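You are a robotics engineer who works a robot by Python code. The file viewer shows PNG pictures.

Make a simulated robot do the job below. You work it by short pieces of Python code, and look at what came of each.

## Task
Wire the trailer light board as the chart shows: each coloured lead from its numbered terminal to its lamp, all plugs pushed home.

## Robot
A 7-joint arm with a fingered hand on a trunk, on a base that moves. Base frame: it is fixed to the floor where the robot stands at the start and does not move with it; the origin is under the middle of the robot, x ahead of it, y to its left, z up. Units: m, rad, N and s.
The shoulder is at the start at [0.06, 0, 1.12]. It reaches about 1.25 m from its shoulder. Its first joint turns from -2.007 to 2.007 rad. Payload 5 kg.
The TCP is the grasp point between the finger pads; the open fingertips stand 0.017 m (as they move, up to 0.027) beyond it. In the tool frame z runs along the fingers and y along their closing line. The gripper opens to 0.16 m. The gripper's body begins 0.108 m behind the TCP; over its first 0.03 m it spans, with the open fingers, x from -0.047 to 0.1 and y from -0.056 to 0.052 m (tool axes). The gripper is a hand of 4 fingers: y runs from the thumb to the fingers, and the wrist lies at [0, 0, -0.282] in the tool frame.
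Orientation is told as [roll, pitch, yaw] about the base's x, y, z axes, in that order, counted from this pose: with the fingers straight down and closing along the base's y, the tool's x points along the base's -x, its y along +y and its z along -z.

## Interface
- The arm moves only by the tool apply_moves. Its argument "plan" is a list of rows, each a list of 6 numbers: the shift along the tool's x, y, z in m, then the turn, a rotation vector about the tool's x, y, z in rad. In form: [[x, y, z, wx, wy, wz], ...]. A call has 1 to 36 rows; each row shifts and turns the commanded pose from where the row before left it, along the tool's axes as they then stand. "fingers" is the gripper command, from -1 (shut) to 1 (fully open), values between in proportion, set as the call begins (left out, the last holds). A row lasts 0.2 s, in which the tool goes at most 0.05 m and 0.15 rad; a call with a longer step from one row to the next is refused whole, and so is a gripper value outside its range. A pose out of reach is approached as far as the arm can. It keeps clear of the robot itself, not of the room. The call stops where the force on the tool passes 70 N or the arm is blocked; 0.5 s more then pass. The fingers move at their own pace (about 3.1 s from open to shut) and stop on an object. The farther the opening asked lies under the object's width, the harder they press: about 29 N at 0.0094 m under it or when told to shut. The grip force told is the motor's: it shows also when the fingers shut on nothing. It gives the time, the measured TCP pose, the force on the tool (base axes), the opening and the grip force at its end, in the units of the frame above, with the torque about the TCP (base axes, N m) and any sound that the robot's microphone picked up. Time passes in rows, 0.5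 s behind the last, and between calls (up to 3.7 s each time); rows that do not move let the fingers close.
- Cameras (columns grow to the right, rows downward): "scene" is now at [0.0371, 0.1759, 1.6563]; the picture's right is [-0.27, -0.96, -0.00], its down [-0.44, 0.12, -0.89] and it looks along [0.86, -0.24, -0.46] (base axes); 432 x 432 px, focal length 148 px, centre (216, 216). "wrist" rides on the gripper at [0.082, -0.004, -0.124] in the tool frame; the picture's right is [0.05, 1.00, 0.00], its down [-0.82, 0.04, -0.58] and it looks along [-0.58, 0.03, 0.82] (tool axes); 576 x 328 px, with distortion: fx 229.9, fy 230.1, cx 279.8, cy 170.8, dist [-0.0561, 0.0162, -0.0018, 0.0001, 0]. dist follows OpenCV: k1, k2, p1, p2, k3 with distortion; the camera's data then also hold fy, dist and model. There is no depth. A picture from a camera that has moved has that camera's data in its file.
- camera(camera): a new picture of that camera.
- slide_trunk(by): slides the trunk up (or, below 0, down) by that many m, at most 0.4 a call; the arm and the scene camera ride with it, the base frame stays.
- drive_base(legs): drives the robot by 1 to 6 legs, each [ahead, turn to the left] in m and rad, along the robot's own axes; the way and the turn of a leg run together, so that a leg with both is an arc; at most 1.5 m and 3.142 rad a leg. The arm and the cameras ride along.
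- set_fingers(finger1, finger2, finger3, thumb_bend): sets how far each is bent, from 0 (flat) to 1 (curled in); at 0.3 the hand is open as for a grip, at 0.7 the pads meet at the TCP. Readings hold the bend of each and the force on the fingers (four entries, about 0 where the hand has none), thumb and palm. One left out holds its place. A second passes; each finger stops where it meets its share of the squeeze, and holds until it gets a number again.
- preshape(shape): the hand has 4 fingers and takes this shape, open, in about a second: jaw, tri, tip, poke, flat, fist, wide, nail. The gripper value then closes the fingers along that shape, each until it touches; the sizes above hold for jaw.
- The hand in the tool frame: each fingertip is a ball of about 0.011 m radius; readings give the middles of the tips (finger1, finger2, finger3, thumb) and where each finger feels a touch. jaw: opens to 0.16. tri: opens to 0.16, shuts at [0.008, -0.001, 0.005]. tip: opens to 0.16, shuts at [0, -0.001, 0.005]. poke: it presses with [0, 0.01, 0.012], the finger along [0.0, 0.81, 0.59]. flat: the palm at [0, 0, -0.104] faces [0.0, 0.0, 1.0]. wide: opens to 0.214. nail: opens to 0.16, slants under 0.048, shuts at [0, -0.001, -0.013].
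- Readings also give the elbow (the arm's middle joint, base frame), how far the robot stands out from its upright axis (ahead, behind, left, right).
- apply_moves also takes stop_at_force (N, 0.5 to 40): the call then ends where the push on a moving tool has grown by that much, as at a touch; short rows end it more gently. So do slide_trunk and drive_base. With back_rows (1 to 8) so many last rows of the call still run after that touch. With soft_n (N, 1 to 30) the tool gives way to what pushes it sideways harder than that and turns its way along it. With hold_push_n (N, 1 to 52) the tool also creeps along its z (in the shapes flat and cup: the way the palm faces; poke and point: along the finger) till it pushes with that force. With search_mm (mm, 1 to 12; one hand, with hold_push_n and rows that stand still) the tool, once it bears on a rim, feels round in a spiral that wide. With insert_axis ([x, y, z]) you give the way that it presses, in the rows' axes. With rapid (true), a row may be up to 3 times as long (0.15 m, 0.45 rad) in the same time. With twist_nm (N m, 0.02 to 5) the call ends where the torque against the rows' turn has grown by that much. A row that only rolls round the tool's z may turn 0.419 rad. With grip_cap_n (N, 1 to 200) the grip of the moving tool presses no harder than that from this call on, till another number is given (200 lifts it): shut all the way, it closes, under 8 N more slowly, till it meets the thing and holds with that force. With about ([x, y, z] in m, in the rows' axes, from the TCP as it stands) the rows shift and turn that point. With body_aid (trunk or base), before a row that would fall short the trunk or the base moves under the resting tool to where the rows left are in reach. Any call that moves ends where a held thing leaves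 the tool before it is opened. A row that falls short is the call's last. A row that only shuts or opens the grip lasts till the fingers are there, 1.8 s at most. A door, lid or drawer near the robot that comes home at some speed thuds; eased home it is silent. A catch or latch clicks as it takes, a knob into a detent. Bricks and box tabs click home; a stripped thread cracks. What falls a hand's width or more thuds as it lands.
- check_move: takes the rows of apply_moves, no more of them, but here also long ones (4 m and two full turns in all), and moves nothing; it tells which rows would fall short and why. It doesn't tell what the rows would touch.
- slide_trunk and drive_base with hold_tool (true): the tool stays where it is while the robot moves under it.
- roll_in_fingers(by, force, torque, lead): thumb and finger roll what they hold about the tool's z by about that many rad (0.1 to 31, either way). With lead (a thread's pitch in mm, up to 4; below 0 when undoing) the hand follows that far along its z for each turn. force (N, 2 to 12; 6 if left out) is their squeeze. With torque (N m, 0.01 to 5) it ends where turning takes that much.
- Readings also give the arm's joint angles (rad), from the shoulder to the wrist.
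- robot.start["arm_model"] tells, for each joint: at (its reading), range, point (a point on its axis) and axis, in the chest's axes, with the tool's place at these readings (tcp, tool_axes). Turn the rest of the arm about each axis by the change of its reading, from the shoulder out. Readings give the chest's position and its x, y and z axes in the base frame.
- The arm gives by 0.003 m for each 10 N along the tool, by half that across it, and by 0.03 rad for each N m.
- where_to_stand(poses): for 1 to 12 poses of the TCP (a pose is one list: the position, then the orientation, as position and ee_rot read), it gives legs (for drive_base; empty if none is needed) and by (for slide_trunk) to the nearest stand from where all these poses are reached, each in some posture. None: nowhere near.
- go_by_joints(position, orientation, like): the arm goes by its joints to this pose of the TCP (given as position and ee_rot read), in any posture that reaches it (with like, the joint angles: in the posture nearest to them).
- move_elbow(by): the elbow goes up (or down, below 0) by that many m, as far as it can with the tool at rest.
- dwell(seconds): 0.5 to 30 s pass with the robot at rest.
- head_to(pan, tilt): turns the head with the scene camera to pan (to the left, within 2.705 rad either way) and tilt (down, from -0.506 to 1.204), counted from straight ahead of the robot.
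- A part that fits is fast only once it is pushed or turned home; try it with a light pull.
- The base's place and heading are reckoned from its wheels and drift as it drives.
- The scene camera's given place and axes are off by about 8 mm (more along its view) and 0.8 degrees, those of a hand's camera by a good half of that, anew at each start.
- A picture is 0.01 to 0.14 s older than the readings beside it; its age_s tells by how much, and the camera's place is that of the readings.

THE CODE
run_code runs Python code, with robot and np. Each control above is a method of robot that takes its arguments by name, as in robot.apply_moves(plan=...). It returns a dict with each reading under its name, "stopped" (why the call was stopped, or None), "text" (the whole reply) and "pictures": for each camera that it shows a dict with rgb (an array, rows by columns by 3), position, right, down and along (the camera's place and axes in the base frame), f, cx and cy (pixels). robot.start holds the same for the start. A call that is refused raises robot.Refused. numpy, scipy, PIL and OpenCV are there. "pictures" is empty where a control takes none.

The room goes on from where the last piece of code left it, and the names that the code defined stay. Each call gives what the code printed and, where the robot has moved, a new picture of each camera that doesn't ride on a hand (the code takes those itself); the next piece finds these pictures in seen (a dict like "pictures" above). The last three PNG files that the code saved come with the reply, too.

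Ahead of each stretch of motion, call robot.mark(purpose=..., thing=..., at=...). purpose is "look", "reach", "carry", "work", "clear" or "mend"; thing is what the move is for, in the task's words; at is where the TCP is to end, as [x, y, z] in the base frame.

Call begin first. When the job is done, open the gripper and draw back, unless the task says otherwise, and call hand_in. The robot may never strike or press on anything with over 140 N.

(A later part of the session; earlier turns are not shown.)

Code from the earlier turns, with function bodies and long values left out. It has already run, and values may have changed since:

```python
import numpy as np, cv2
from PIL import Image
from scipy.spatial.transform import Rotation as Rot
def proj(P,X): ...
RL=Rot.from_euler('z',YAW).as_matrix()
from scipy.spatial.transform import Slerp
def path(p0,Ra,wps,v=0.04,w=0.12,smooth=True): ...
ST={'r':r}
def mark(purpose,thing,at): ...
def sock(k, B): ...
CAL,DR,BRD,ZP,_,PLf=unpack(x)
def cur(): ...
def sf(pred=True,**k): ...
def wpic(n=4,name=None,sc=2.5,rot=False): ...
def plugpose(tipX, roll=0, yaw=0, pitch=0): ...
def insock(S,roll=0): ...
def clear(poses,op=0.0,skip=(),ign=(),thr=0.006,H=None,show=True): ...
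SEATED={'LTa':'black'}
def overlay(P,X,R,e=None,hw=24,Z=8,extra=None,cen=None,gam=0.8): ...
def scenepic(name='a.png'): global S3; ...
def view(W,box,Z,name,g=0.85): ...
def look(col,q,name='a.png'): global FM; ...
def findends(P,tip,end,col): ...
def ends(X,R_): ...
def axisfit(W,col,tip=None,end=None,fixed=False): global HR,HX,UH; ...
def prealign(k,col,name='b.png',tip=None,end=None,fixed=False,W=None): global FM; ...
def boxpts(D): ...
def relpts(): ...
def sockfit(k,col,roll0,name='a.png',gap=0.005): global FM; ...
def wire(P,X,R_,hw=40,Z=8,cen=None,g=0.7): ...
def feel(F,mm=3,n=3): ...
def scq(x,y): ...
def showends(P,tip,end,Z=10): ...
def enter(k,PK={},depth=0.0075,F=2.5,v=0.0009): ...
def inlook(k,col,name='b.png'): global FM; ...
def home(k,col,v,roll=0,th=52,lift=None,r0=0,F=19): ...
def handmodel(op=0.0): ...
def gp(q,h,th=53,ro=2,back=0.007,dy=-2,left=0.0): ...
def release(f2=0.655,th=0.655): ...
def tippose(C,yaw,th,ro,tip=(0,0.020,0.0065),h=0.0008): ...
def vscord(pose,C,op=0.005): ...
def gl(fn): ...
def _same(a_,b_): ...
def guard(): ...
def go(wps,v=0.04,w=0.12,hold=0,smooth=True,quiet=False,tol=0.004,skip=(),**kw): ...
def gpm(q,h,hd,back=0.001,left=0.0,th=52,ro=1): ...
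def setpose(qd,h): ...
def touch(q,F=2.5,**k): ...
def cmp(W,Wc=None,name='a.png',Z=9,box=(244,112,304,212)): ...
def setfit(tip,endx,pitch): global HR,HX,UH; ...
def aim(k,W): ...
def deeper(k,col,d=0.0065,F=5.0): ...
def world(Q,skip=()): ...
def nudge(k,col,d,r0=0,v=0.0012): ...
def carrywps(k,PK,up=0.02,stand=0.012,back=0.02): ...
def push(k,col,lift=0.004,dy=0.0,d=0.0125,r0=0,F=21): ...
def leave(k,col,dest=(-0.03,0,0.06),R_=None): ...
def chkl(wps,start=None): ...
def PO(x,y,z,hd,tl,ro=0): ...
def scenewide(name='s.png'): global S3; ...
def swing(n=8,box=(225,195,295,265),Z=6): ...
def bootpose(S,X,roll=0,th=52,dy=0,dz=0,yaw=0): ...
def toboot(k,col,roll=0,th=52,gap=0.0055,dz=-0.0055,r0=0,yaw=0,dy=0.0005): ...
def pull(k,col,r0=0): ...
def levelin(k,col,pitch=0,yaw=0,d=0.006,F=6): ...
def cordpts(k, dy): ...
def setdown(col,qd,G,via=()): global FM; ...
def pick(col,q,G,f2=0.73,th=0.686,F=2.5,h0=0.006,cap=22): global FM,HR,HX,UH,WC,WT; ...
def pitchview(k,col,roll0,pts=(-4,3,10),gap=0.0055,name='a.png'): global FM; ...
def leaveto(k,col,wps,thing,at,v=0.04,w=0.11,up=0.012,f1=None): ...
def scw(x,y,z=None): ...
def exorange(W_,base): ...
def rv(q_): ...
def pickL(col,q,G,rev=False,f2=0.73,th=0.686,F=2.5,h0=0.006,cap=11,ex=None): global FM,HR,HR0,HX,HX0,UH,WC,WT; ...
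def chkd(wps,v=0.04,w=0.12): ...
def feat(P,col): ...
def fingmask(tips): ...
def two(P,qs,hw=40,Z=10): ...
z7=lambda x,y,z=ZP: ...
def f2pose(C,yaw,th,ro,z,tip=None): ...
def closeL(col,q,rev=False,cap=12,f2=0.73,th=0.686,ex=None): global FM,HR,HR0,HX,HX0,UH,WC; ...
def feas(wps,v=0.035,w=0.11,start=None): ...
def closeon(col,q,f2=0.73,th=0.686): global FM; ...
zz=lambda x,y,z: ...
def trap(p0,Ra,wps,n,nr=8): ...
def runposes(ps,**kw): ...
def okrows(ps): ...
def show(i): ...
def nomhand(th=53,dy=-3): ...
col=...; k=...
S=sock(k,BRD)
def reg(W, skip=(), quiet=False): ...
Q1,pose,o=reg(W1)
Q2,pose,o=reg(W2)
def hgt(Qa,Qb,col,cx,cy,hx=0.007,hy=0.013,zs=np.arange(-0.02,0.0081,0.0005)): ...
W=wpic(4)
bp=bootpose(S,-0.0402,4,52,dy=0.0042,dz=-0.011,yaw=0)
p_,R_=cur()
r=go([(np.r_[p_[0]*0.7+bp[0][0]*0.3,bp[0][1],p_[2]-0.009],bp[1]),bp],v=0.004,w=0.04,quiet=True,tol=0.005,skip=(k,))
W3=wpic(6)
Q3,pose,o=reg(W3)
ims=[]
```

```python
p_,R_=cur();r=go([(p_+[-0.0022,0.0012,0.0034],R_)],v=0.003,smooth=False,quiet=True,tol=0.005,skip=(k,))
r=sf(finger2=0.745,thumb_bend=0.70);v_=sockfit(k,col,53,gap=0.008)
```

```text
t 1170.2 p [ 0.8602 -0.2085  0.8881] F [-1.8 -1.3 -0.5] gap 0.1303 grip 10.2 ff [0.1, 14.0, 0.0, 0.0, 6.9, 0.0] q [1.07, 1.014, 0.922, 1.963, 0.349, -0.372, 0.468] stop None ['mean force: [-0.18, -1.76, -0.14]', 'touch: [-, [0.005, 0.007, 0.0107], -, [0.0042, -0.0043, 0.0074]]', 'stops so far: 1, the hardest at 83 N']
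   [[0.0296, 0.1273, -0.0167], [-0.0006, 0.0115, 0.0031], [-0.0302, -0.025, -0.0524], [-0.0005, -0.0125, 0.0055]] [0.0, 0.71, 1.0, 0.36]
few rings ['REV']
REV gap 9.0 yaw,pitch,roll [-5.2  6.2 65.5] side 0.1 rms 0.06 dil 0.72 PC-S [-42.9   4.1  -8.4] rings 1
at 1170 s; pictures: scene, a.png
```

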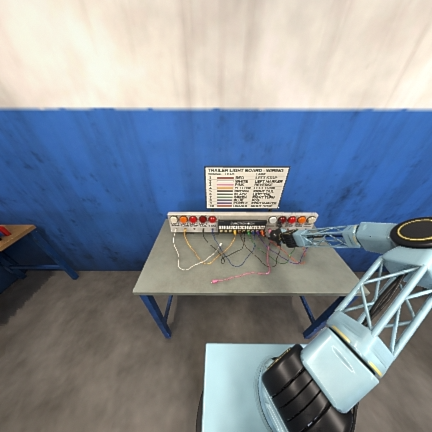

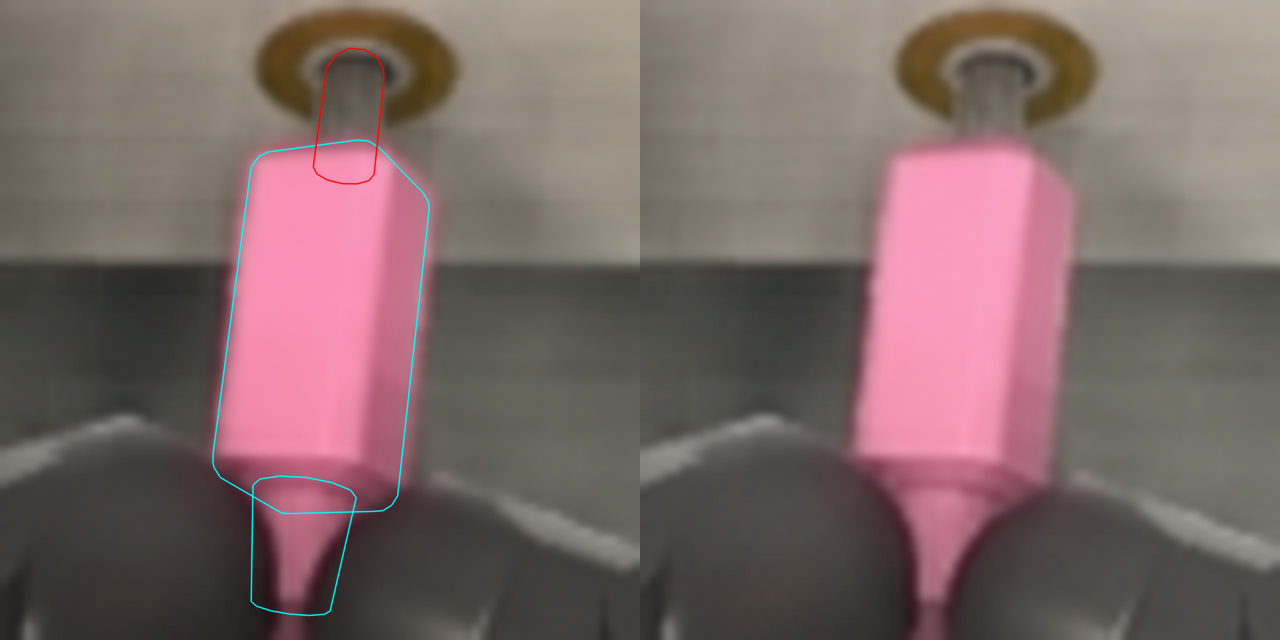

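```python
mark('work','pink lead plug in the REVERSE socket',cur()[0]+[0.009,-0.004,0.007])
p_,R_=cur();r=go([(p_+[0.0022,-0.0037,0.0066],R_)],v=0.0016,smooth=False,quiet=True,tol=0.006,skip=(k,))
print((np.array(r['force'])@RL).round(1),r['finger forces'],[l for l in r['text'].split('\n') if l.startswith(('touch','heard'))])
v_=sockfit(k,col,66,gap=0.0075)
```

```text
[-6.3 -0.3 -3.4] [0.1, 17.6, 0.1, 0.1, 7.0, 0.0] ['touch: [-, [0.0059, 0.0073, 0.012], -, [0.0057, -0.0061, 0.0077]]']
few rings ['REV']
REV gap 6.8 yaw,pitch,roll [-2.7 -3.5 65.8] side 0.0 rms 0.07 dil 0.86 PC-S [-41.9   1.5  -1.6] rings 1
at 1172 s; pictures: scene, a.png
```

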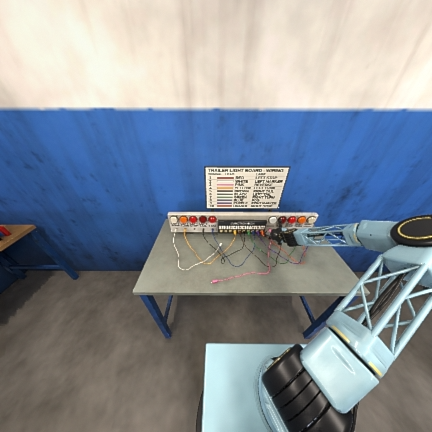

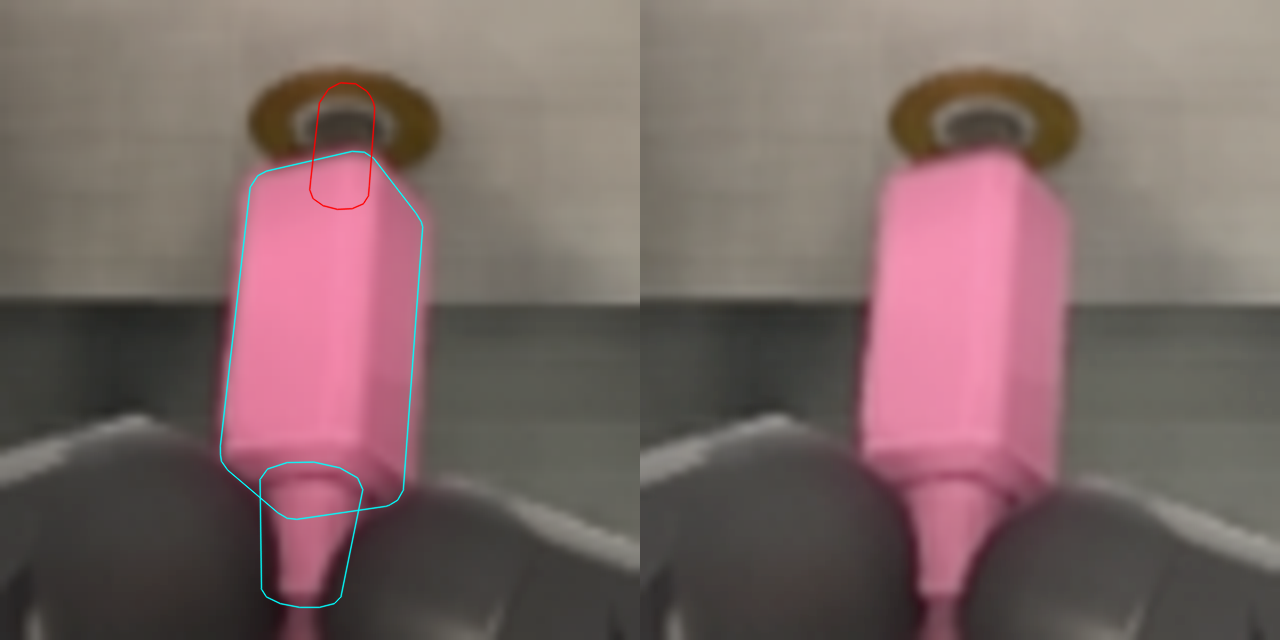

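```python
p0,R_=cur();sh=np.array([0,-0.0014,-0.0026])
r=go([(p0+sh,R_),(p0+sh+[0.004,0,0],R_),(p0+sh+[0.0132,0,0.0004],R_)],v=0.0013,smooth=False,stop_at_force=19,quiet=True)
snap='snap' in r['text'];print('SNAP' if snap else 'no snap',(np.array(r['force'])@RL).round(1),r['finger forces'],bool(r['stopped']),[l for l in r['text'].split('\n') if l.startswith(('touch','heard'))])
v_=sockfit(k,col,66,gap=0.0 if snap else 0.005)
```

```text
SNAP [-7.3 -2.3  3.1] [0.0, 11.4, 0.0, 0.0, 5.8, 0.1] True ['touch: [-, [0.0035, 0.0068, 0.0087], -, [0.0071, -0.0072, 0.0089]]', 'heard: snap']
few rings []
REV gap 2.4 yaw,pitch,roll [-1.3 -9.1 73.5] side 1.2 rms 0.13 dil 0.89 PC-S [-38.    1.8  -3.9] rings 0
at 1175 s; pictures: scene, a.png
```

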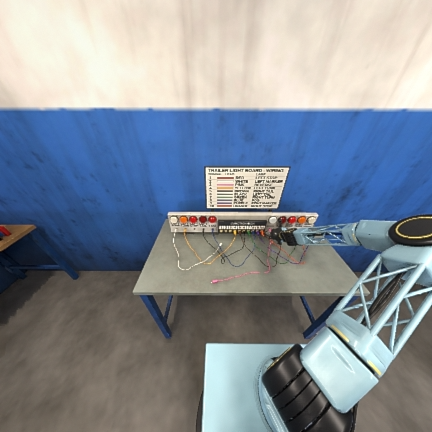

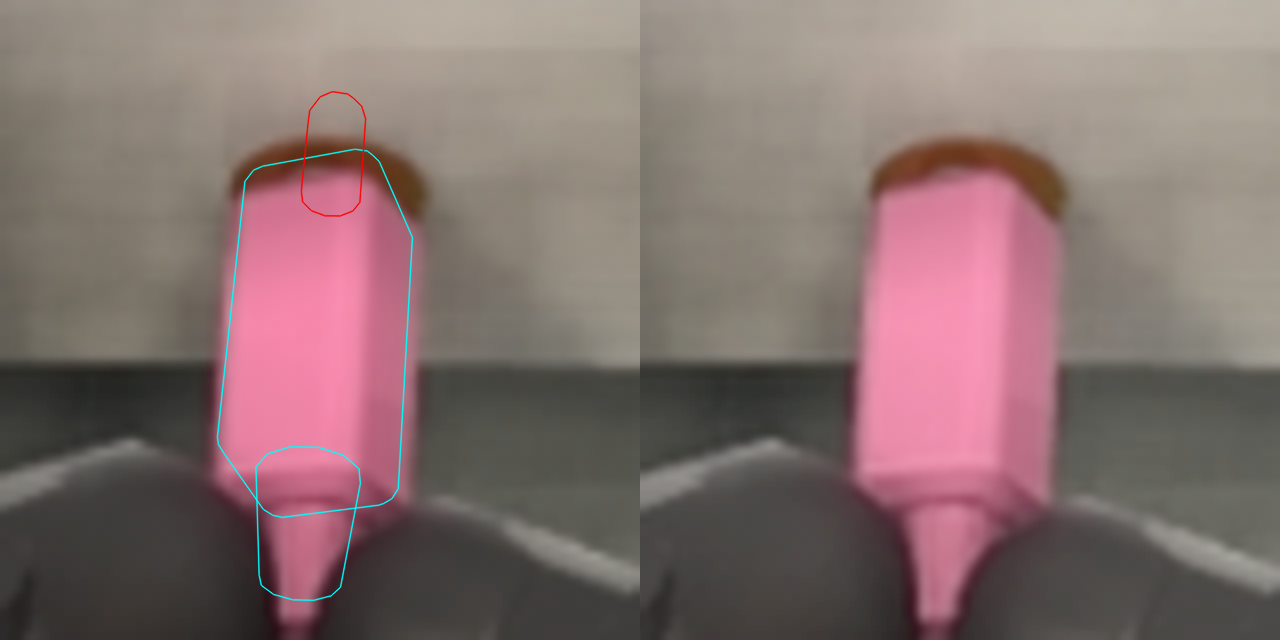

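```python
r,v_=pull(k,col,73);SEATED[k]=col;scenepic('s.png')
```

```text
pull [ 4.3 -0.3  1.7] [0.0, 4.6, 0.0, 0.1, 3.2, 0.0] []
few rings []
REV gap 1.8 yaw,pitch,roll [-2.2 -9.7 71. ] side 0.7 rms 0.13 dil 0.81 PC-S [-38.4   1.8  -3. ] rings 0
at 1176 s; pictures: scene, a.png, s.png
```

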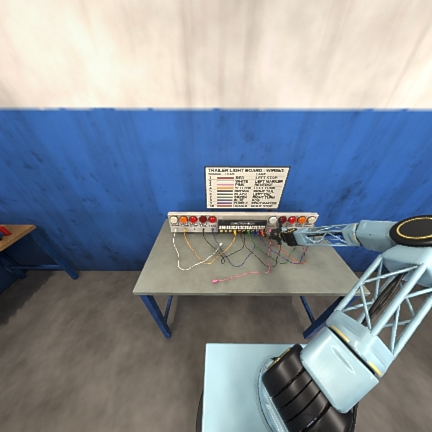

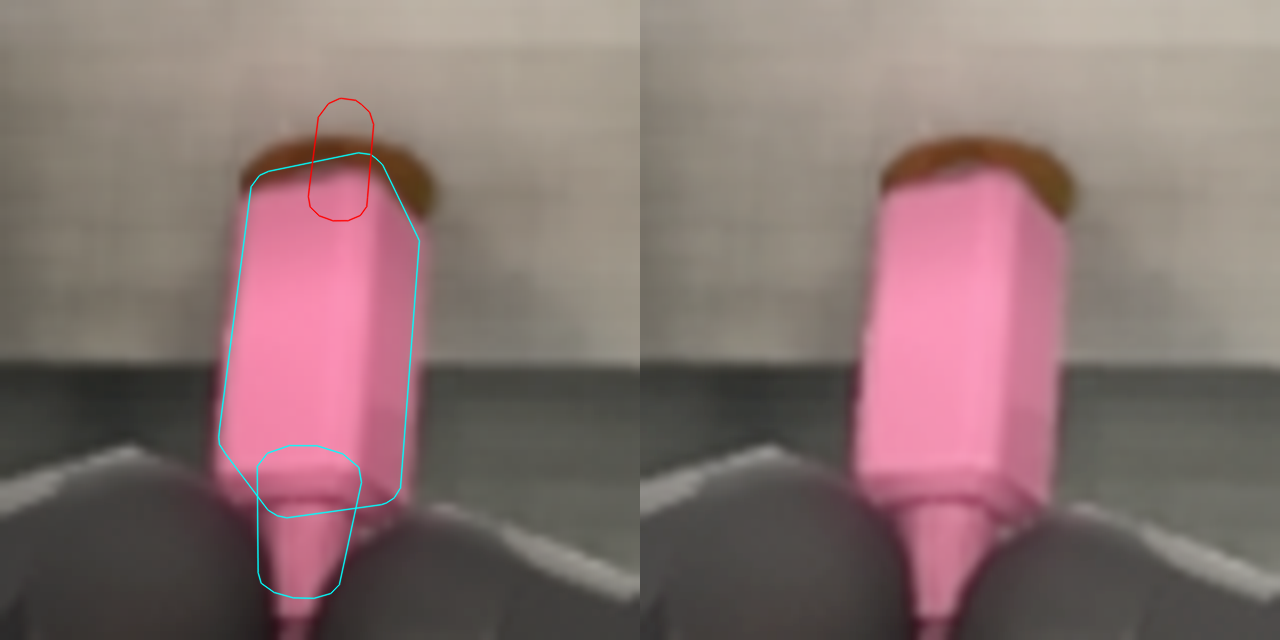

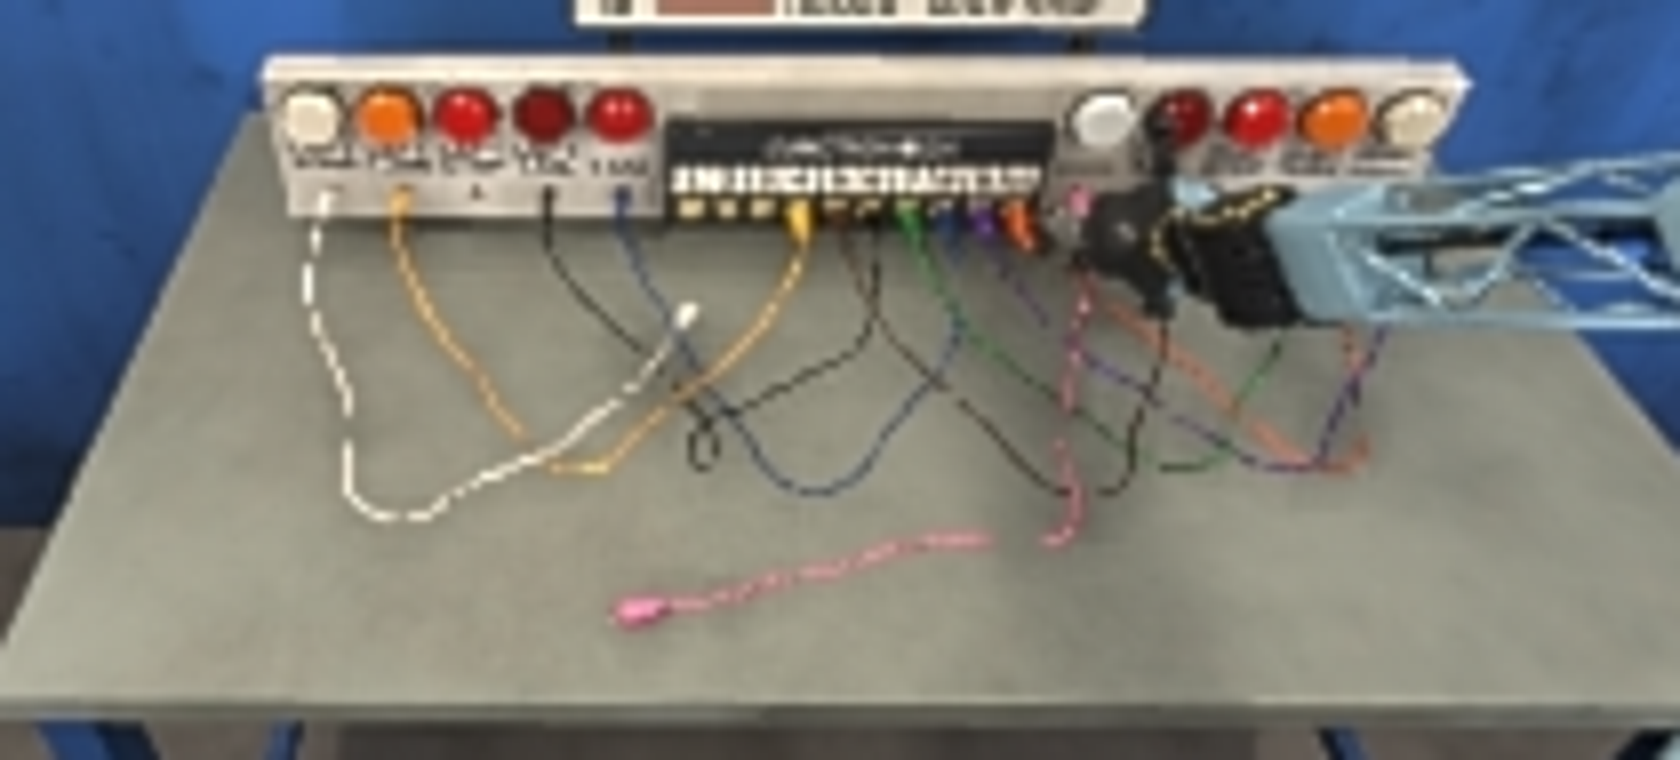

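```python
a,b,c=scq(638,611),scq(612,616),scq(700,603);qB=np.r_[a,np.arctan2(*(b-c)[::-1])];print(qB,np.degrees(qB[2]))
G=dict(th=53,ro=2.5,dy=-5,back=0.007);hov=gp(qB,0.06,**G);pa,Ra_=cur()
w1=[(pa+[-0.006,-0.001,0.012],Ra_),(pa+[-0.024,-0.002,0.038],Ra_),PO(0.76,-0.12,0.955,18,52,2),PO(0.60,0.10,0.945,65,52,2),hov]
w2=[gp(qB,0,**G),gp(qB,0.02,**G),PO(0.60,0.19,0.915,55,53,2),PO(0.74,0.11,0.925,12,53,-10),PO(0.838,0.096,0.905,0,53,-16)]
f1_,f2_=feas(w1,0.04,0.11),feas(w1+w2,0.048,0.145);print(f1_,f2_)
if f1_[0] and f2_[0]:
    mark('clear','pink lead plug in the REVERSE socket',w1[1][0]);r=release(0.655,0.668);print(r['fingertips'],r['finger forces'])
    go(w1[:2],v=0.02,tol=0.008,skip=('REV',),quiet=True,grip_cap_n=22,smooth=False)
    mark('reach','free plug of the pink lead',gp(qB,0,**G)[0])
    r=go(w1[2:],v=0.04,w=0.11);print(r['fingertips'])
    k,col='3','pink';W,q=look(col,qB)
```

```text
[0.5073 0.2068 1.7251] 98.8425836050132
(True, 19, 'every row is in reach') (True, 29, 'every row is in reach')
[[0.0296, 0.1273, -0.0167], [0.001, 0.0213, 0.0059], [-0.0302, -0.025, -0.0524], [-0.0004, -0.0254, 0.006]] [0.0, 0.0, 0.0, 0.0, 0.0, 0.0]
t 1182.1 p [0.507  0.1936 0.9151] F [0.1 0.  0.4] gap 0.1416 grip 0.0 ff [0.0, 0.0, 0.0, 0.1, 0.1, 0.0] q [1.042, 1.08, 1.197, 2.349, -0.155, 0.405, 0.044] stop None ["joints allow a turn about the tool's z of: [4.189, -4.014]", 'stops so far: 1, the hardest at 83 N']
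  est [0.5083 0.1935 0.9145] err [-0.0038 -0.002  -0.0021] 0.0131
[[0.0296, 0.1273, -0.0167], [0.001, 0.0213, 0.0059], [-0.0302, -0.025, -0.0524], [-0.0004, -0.0254, 0.006]]
pink [0.5081 0.206 ] 102.1 rms 0.1 dil 0.65
pinch: ahead, left, above table mm [-8.1  2.7 70.1] hand yaw -8.4
at 1182 s; pictures: scene, a.png
```

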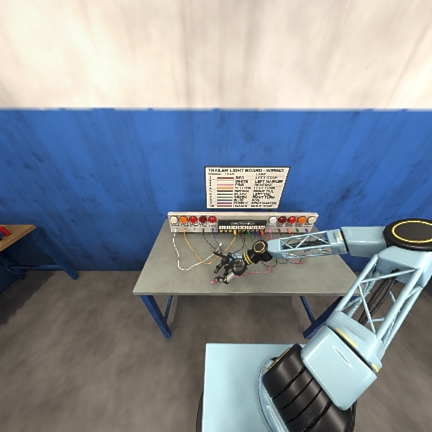

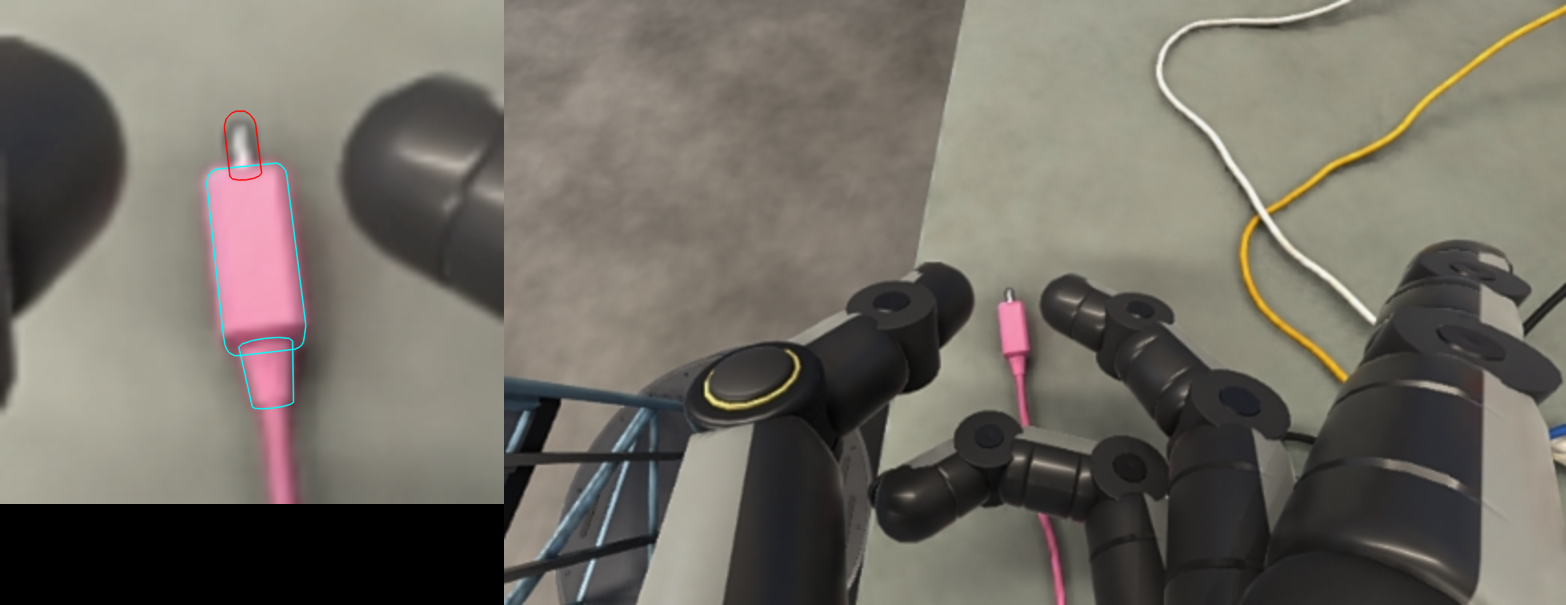

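```python
r=sf(thumb_bend=0.662)
G=dict(th=53,ro=2.5,dy=-4,back=0.007)
q,r=pick(col,q,G,h0=0.006)
```

```text
t 1182.9 p [0.5073 0.1936 0.9151] F [-0.1  0.   0.3] gap 0.1375 grip 0.1 ff [0.0, 0.0, 0.0, 0.1, 0.0, 0.0] q [1.042, 1.08, 1.197, 2.347, -0.155, 0.405, 0.044] stop None ['mean force: [-0.3, 0.01, 0.32]', 'stops so far: 1, the hardest at 83 N']
   [[0.0296, 0.1273, -0.0167], [0.001, 0.0213, 0.0059], [-0.0302, -0.025, -0.0524], [0.0, -0.0215, 0.0044]] [0.0, 0.65, 1.0, 0.66]
pink [0.5075 0.2067] 102.1 rms 0.12 dil 0.68
pinch: ahead, left, above table mm [-7.1 -0.5 18.4] hand yaw -3.6
touch 13.0 [0.1, 1.8, 0.0, 0.0, 0.1, 0.1] [1.1 0.1 2. ]
t 1187.7 p [0.512  0.1957 0.8567] F [-0.3  0.2  0.9] gap 0.1333 grip 5.7 ff [0.1, 5.4, 0.0, 0.0, 5.4, 0.0] q [0.96, 1.176, 1.087, 2.276, -0.218, 0.438, -0.03] stop None ['mean force: [0.3, -0.02, 1.07]', 'touch: [-, [-0.0017, 0.0068, 0.0064], -, [-0.0017, -0.006, 0.0052]]', 'stops so far: 1, the hardest at 83 N']
   [[0.0296, 0.1273, -0.0167], [0.0001, 0.0154, 0.0048], [-0.0294, -0.0266, -0.0531], [0.0003, -0.0163, 0.0045]] [0.0, 0.68, 1.0, 0.68]
pinch: ahead, left, above table mm [-6.2  1.8 11.6] hand yaw -0.2
pink [0.5105 0.2069] 98.6 rms 0.11 dil 0.73
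ends [276.6 126.9] [274.2 191.4] len 64.54 slide,side [-0.3 -0. ] yaw,pitch [-0.2 -0.3]
at 1188 s; pictures: scene, a.png
```

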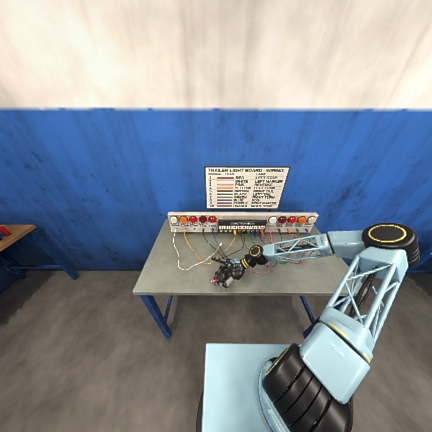

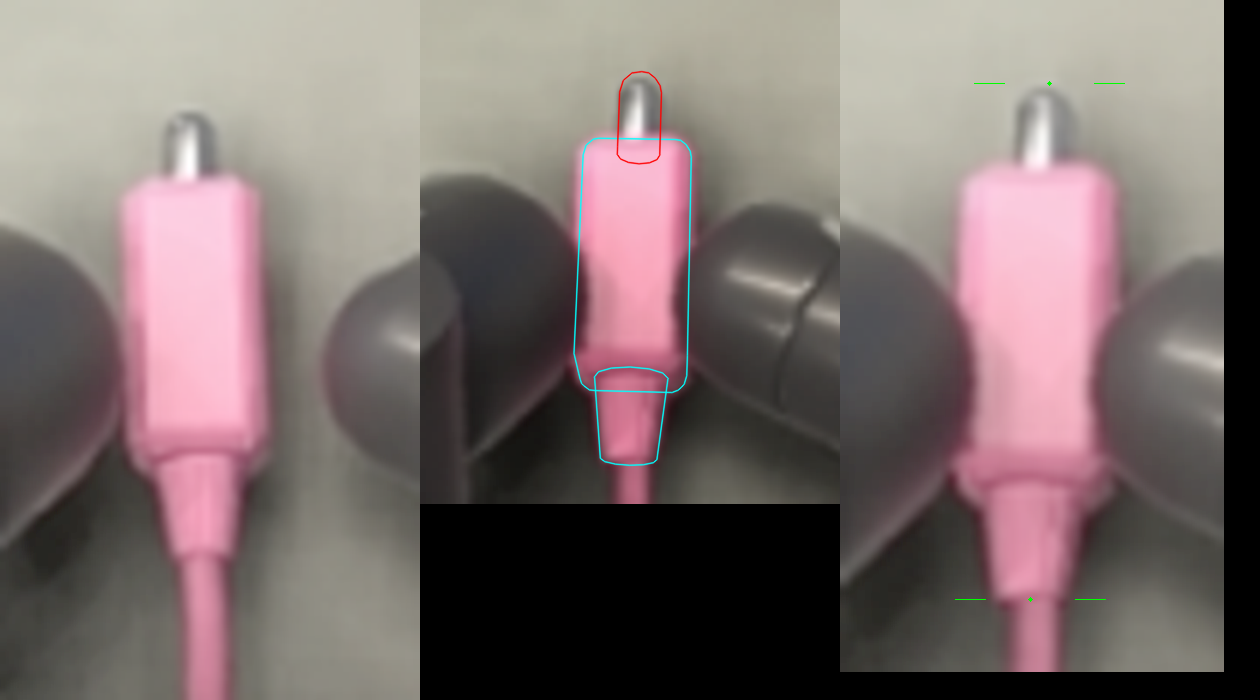

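```python
setfit(np.array([276.0,127.0]),274.6,0)
PK=dict(roll=-16,pitch=1);S=sock(k,BRD);Pst=plugpose(S-[0.014,0,0],**PK);p_,R_=cur()
sl=Slerp([0,1],Rot.from_matrix([R_,Pst[1]]))
wps=[(p_+[0.004,0.001,0.016],R_),(np.array([0.58,0.19,0.905]),sl(0.27).as_matrix()),(np.array([0.68,0.14,0.925]),sl(0.66).as_matrix()),(np.array([0.76,0.105,0.92]),sl(0.92).as_matrix()),(Pst[0]+[-0.028,0,0.006],Pst[1])]
ps=path(p_,R_,wps,0.03,0.125)+path(*wps[-1],[Pst],0.012,0.1,smooth=False);clear(ps,0.0);ok=okrows(ps);print(ok,len(ps))
if ok[0]:
    mark('carry','pink lead plug to terminal 3',Pst[0])
    r=runposes(ps)
    W=prealign(k,col);cmp(W)
```

```text
slide,side [-0.5 -0.1] yaw 0.6 (array([276., 127.]), array([274.6   , 191.6847]))
clearance mm {}
(True, 'every row is in reach') 21
t 1192.4 p [0.837  0.093  0.9043] F [ 0.1  0.4 -0.4] gap 0.1322 grip 5.4 ff [0.1, 5.5, 0.1, 0.0, 5.5, 0.1] q [0.447, 0.918, 0.874, 2.107, 0.742, -1.035, 0.421] stop None ['touch: [-, [-0.0009, 0.0079, 0.0054], -, [-0.0009, -0.0048, 0.0048]]', "joints allow a turn about the tool's z of: [3.142, -6.283]", 'stops so far: 1, the hardest at 83 N']
ends [275.3 127.9] [276.8 191.7] len 63.84 slide,side [-0.5 -0.8] yaw,pitch [ 3. -2.]
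reg ['1', '2', '3'] res 0.03 shift mm [ 0.9 -1.2  0.5]
tip-socket mm [-14.1  -1.5  -1. ] yaw,pitch [ 1.5 -1.6] tilt 55.2
at 1192 s; pictures: scene, b.png, a.png
```

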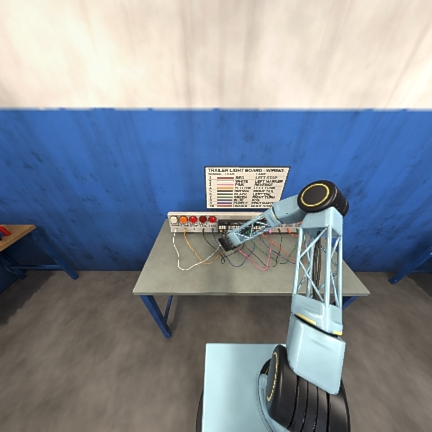

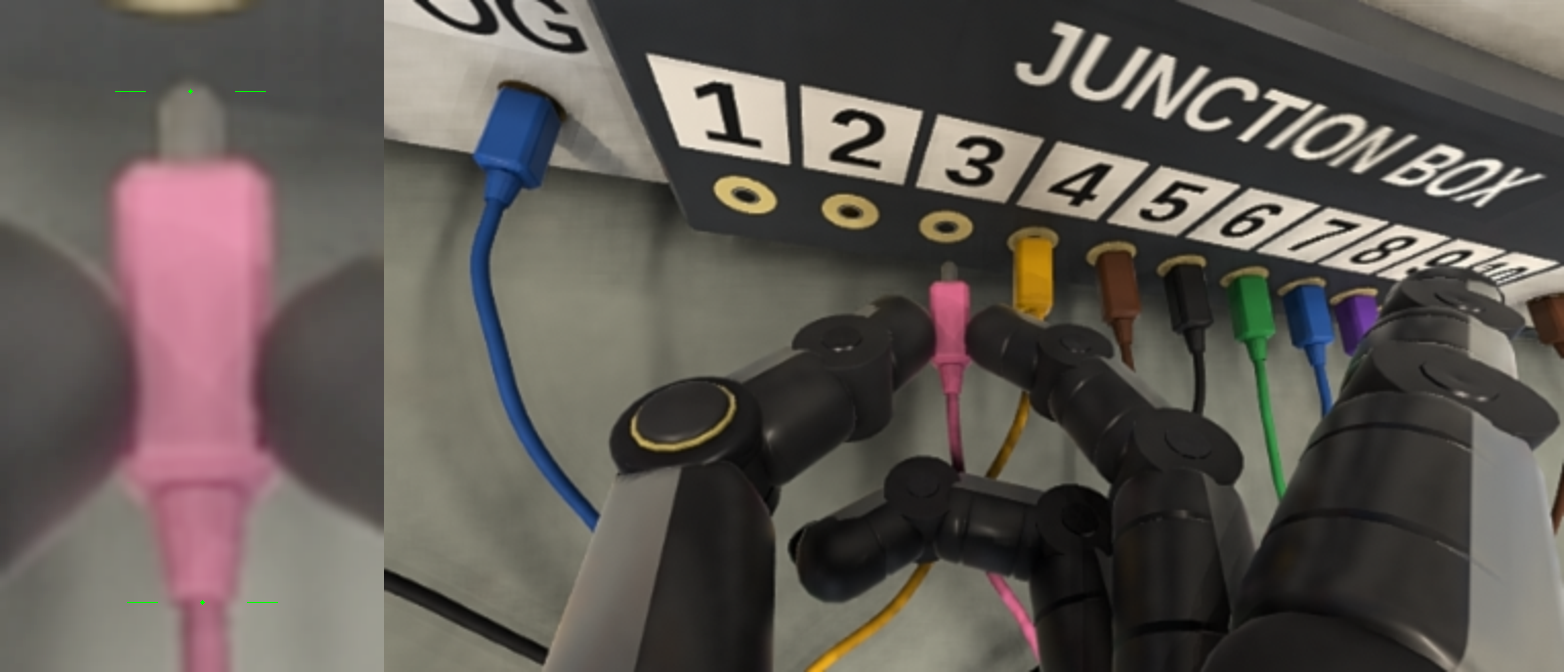

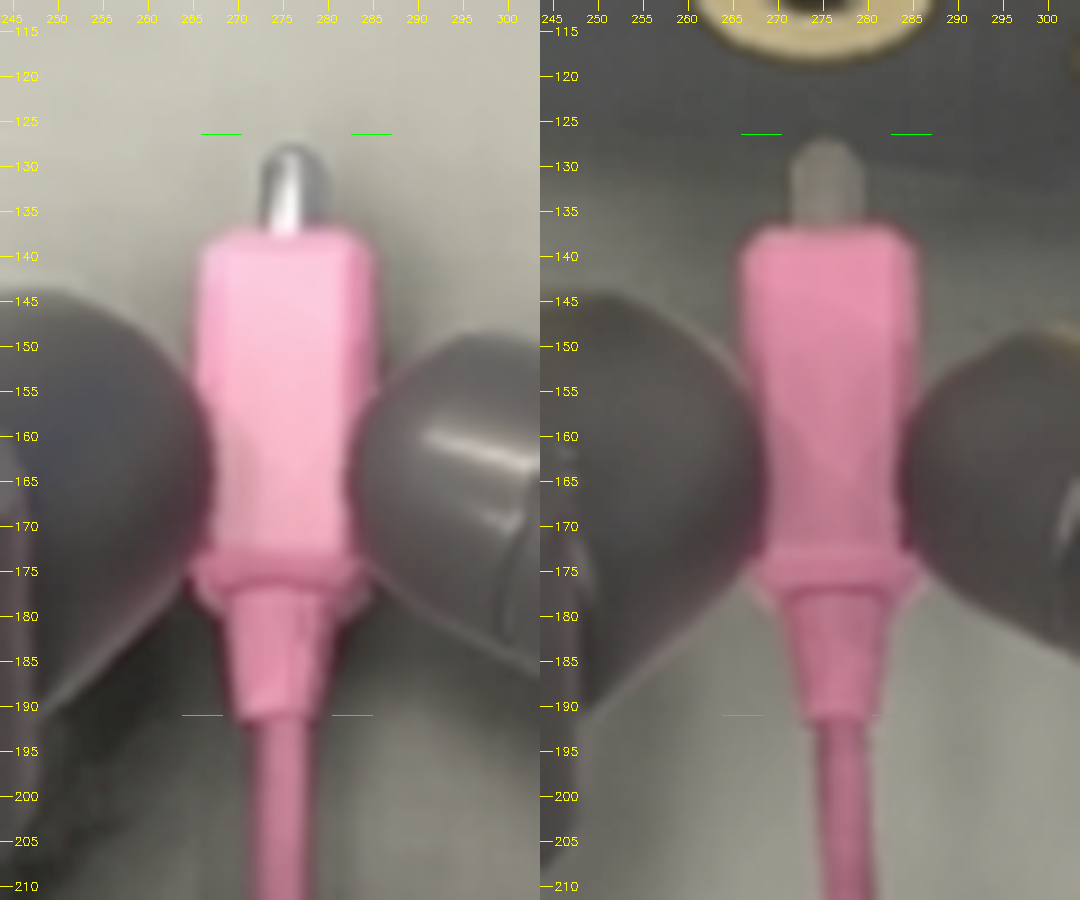

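```python
setfit(np.array([275.3,126.5]),276.8,1.5);aim(k,W)
mark('work','pink lead plug in terminal 3',plugpose(S+[0.005,0,0],**PK)[0])
r=enter(k,PK,depth=0.0065,F=3.5);o_=inlook(k,col);cmp(o_[0])
```

```text
slide,side [-0.7 -0.8] yaw 2.9 (array([275.3, 126.5]), array([276.8   , 191.7602]))
reg ['1', '2', '3'] res 0.03 shift mm [ 0.9 -1.2  0.5]
tip-socket mm [-13.9  -1.1   0.8] yaw,pitch [2.4 1.8] tilt 55.2
stopped [-1.  -0.1 -0.2] [0.1, 6.0, 0.0, 0.0, 5.6, 0.0] tip [ 1.9  0.7 -0.2] ['touch: [-, [-0.0011, 0.0082, 0.0061], -, [-0.0009, -0.0047, 0.0048]]']
3 gap 7.7 yaw -0.0 pitch 0.8 boot-socket [-44.3  -0.   -0.6] rigid tip [3.1 0.1 0.4] boot moved px [0.3 0.2] rings 2
at 1196 s; pictures: scene, b.png, a.png
```

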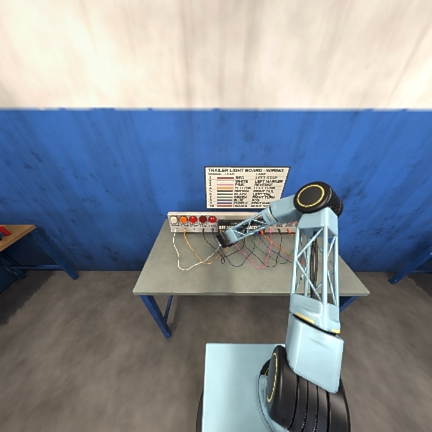

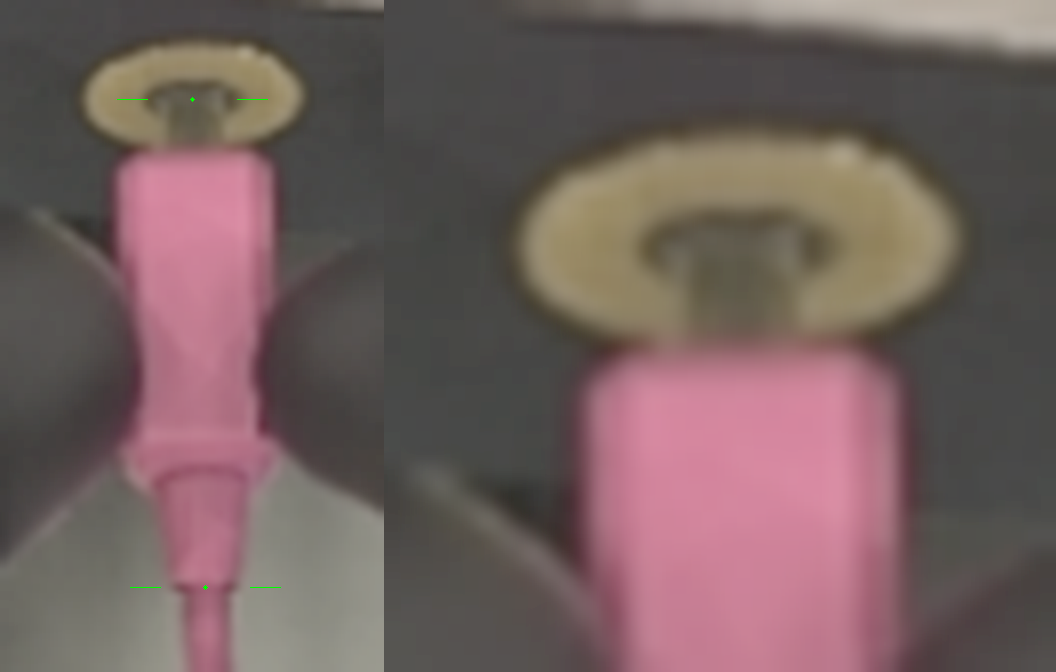

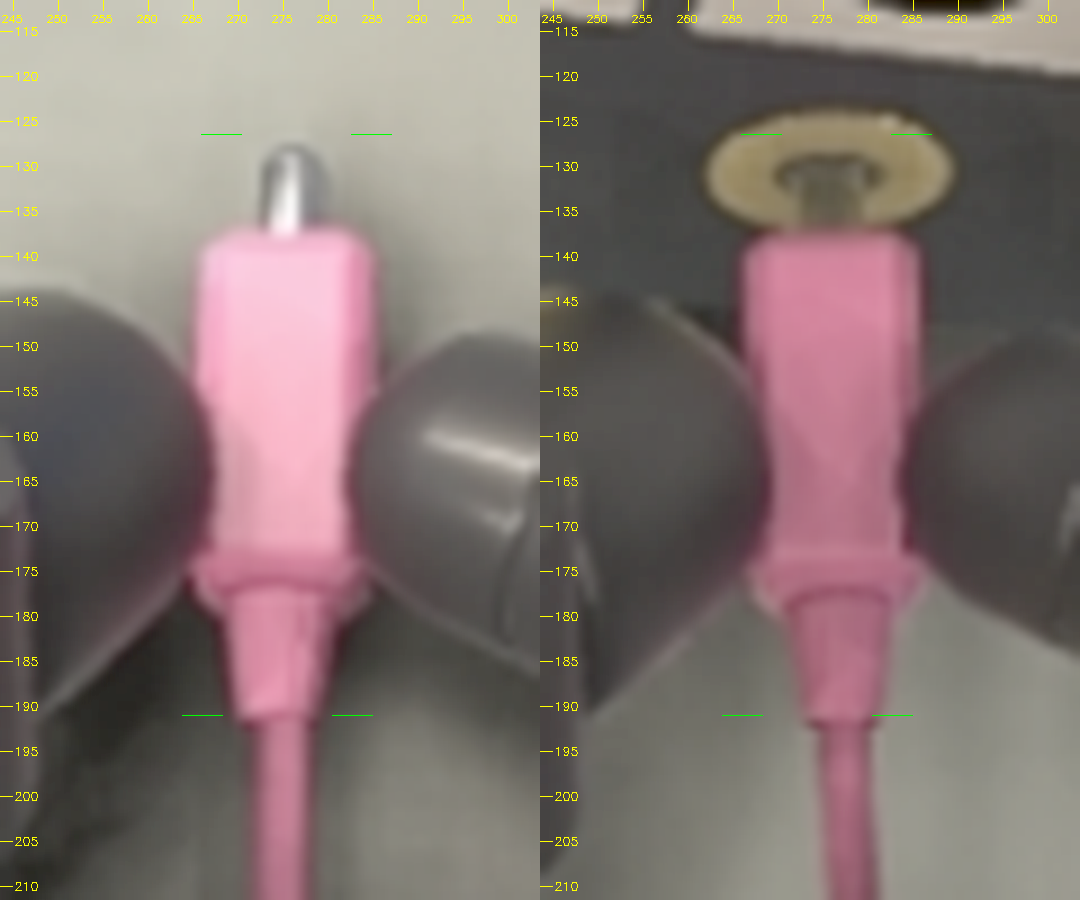

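```python
r,gap=levelin(k,col,0.3,0,0.005,5)
```

```text
stopped [-1.9 -1.3 -0.3] [0.0, 5.9, 0.1, 0.0, 5.7, 0.1] ['touch: [-, [-0.0007, 0.0087, 0.0058], -, [-0.0009, -0.0051, 0.0046]]']
3 gap 6.6 yaw 0.1 pitch 0.2 boot-socket [-43.2  -0.1  -0.1] rigid tip [4.4 0.3 0.4] boot moved px [0.5 0.4] rings 2
at 1197 s; pictures: scene, b.png
```

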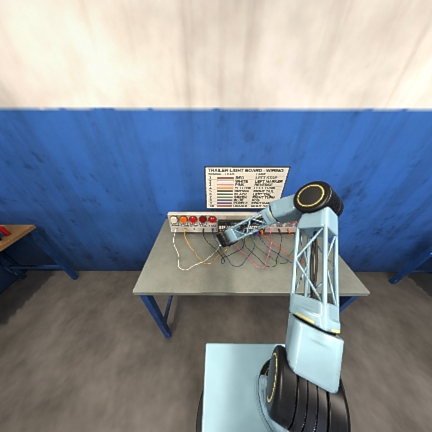

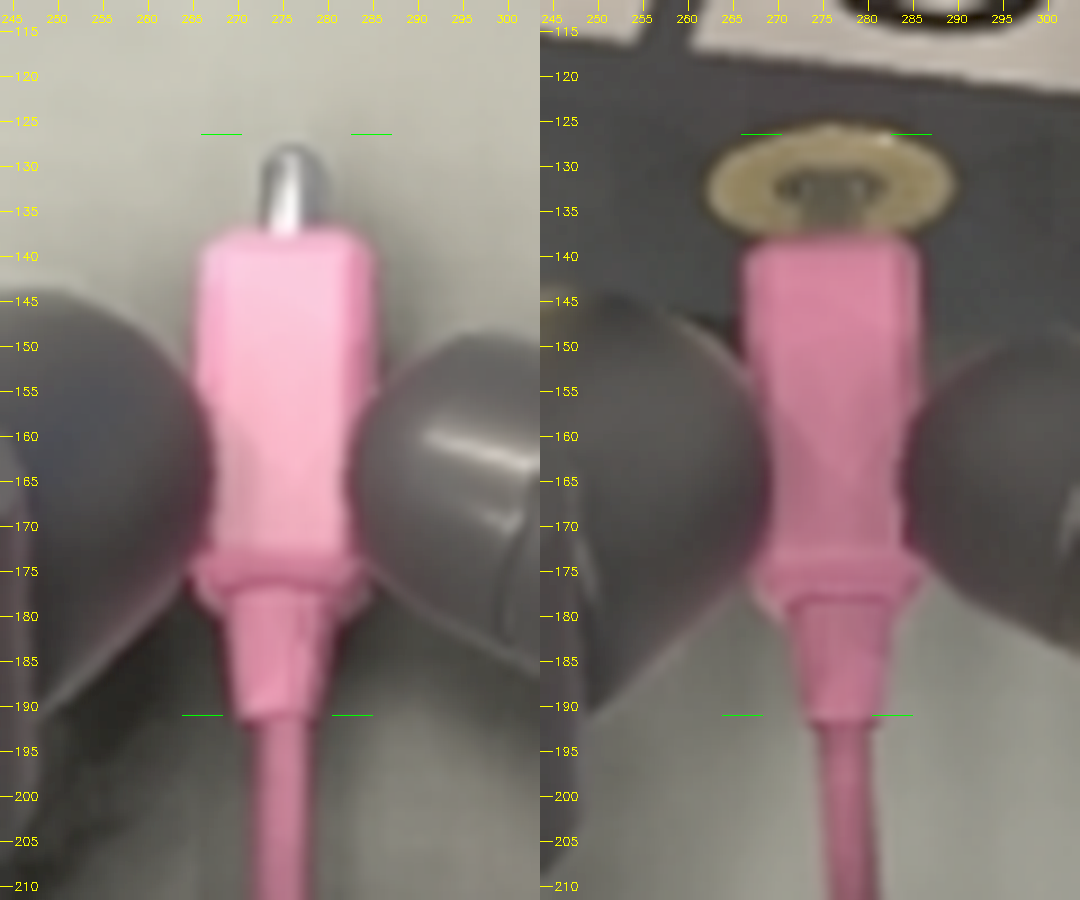

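```python
v_=toboot(k,col,roll=-24,gap=0.0066,dz=-0.0048,r0=-16,yaw=0,dy=-0.0005);print(ST['r']['fingertips'])
```

```text
[-0.1  0.3  0.1] [0.0, 0.3, 0.0, 0.1, 0.0, 0.0] 0.649 0.66
3 gap 4.7 yaw,pitch,roll [ 4.8 12.4 -9.2] side -0.3 rms 0.11 dil 0.28 PC-S [-40.   -1.2  -5. ] rings 2
[[0.0296, 0.1273, -0.0167], [-0.0005, 0.0219, 0.0059], [-0.0291, -0.0249, -0.0538], [0.0001, -0.0196, 0.0031]]
at 1200 s; pictures: scene, a.png
```

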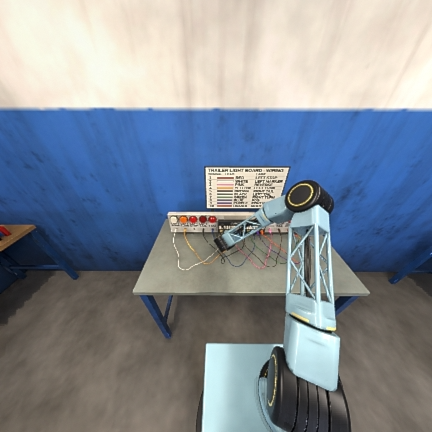

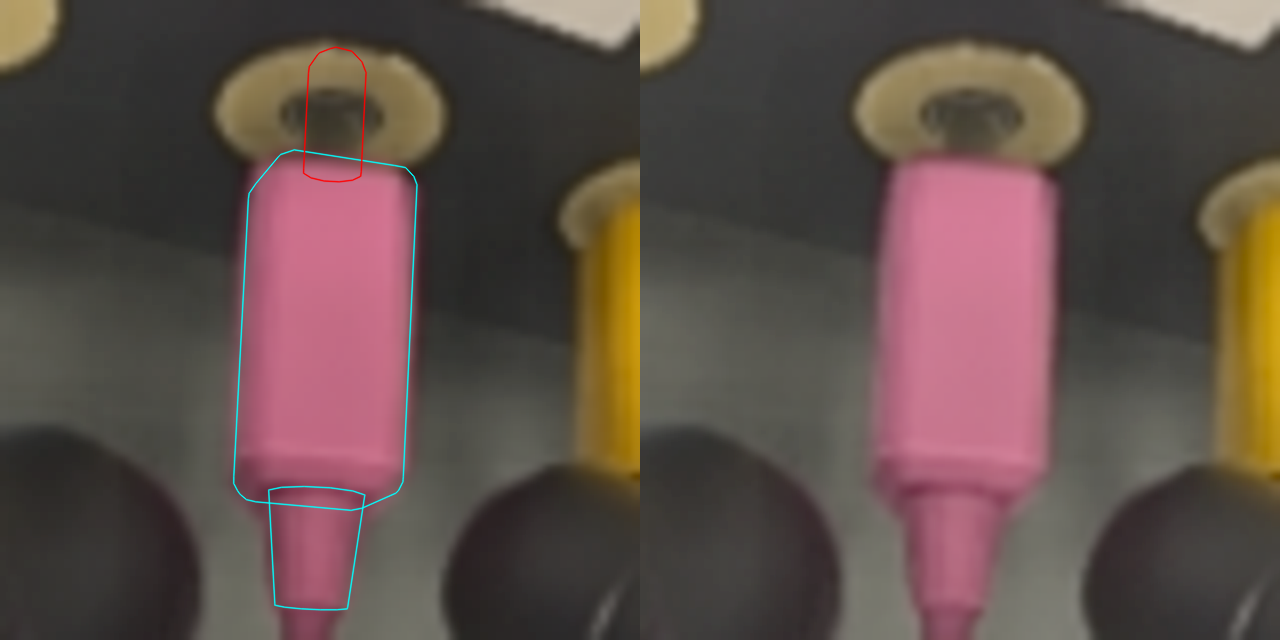

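```python
p_,R_=cur();r=go([(p_+[-0.0004,0.0006,0.002],R_)],v=0.003,smooth=False,quiet=True,tol=0.008)
r=sf(finger2=0.745,thumb_bend=0.70);v_=sockfit(k,col,-20,gap=0.006)
```

```text
t 1202.4 p [0.8431 0.091  0.8932] F [-1.5  0.7  0.2] gap 0.1272 grip 3.1 ff [0.0, 2.3, 0.0, 0.1, 3.0, 0.0] q [0.349, 0.922, 0.803, 2.063, 0.824, -1.1, 0.272] stop None ['mean force: [-0.48, -0.31, 0.34]', 'touch: [-, [0.0007, 0.0073, 0.0035], -, [0.0043, -0.0018, 0.0075]]', 'stops so far: 1, the hardest at 83 N']
   [[0.0296, 0.1273, -0.0167], [0.0006, 0.0162, 0.004], [-0.0291, -0.0249, -0.0538], [0.0003, -0.0104, 0.002]] [0.0, 0.68, 1.0, 0.38]
3 gap 6.2 yaw,pitch,roll [  7.2   5.  -18.6] side -0.7 rms 0.09 dil 1.05 PC-S [-40.8  -0.4  -3. ] rings 2
at 1202 s; pictures: scene, a.png
```

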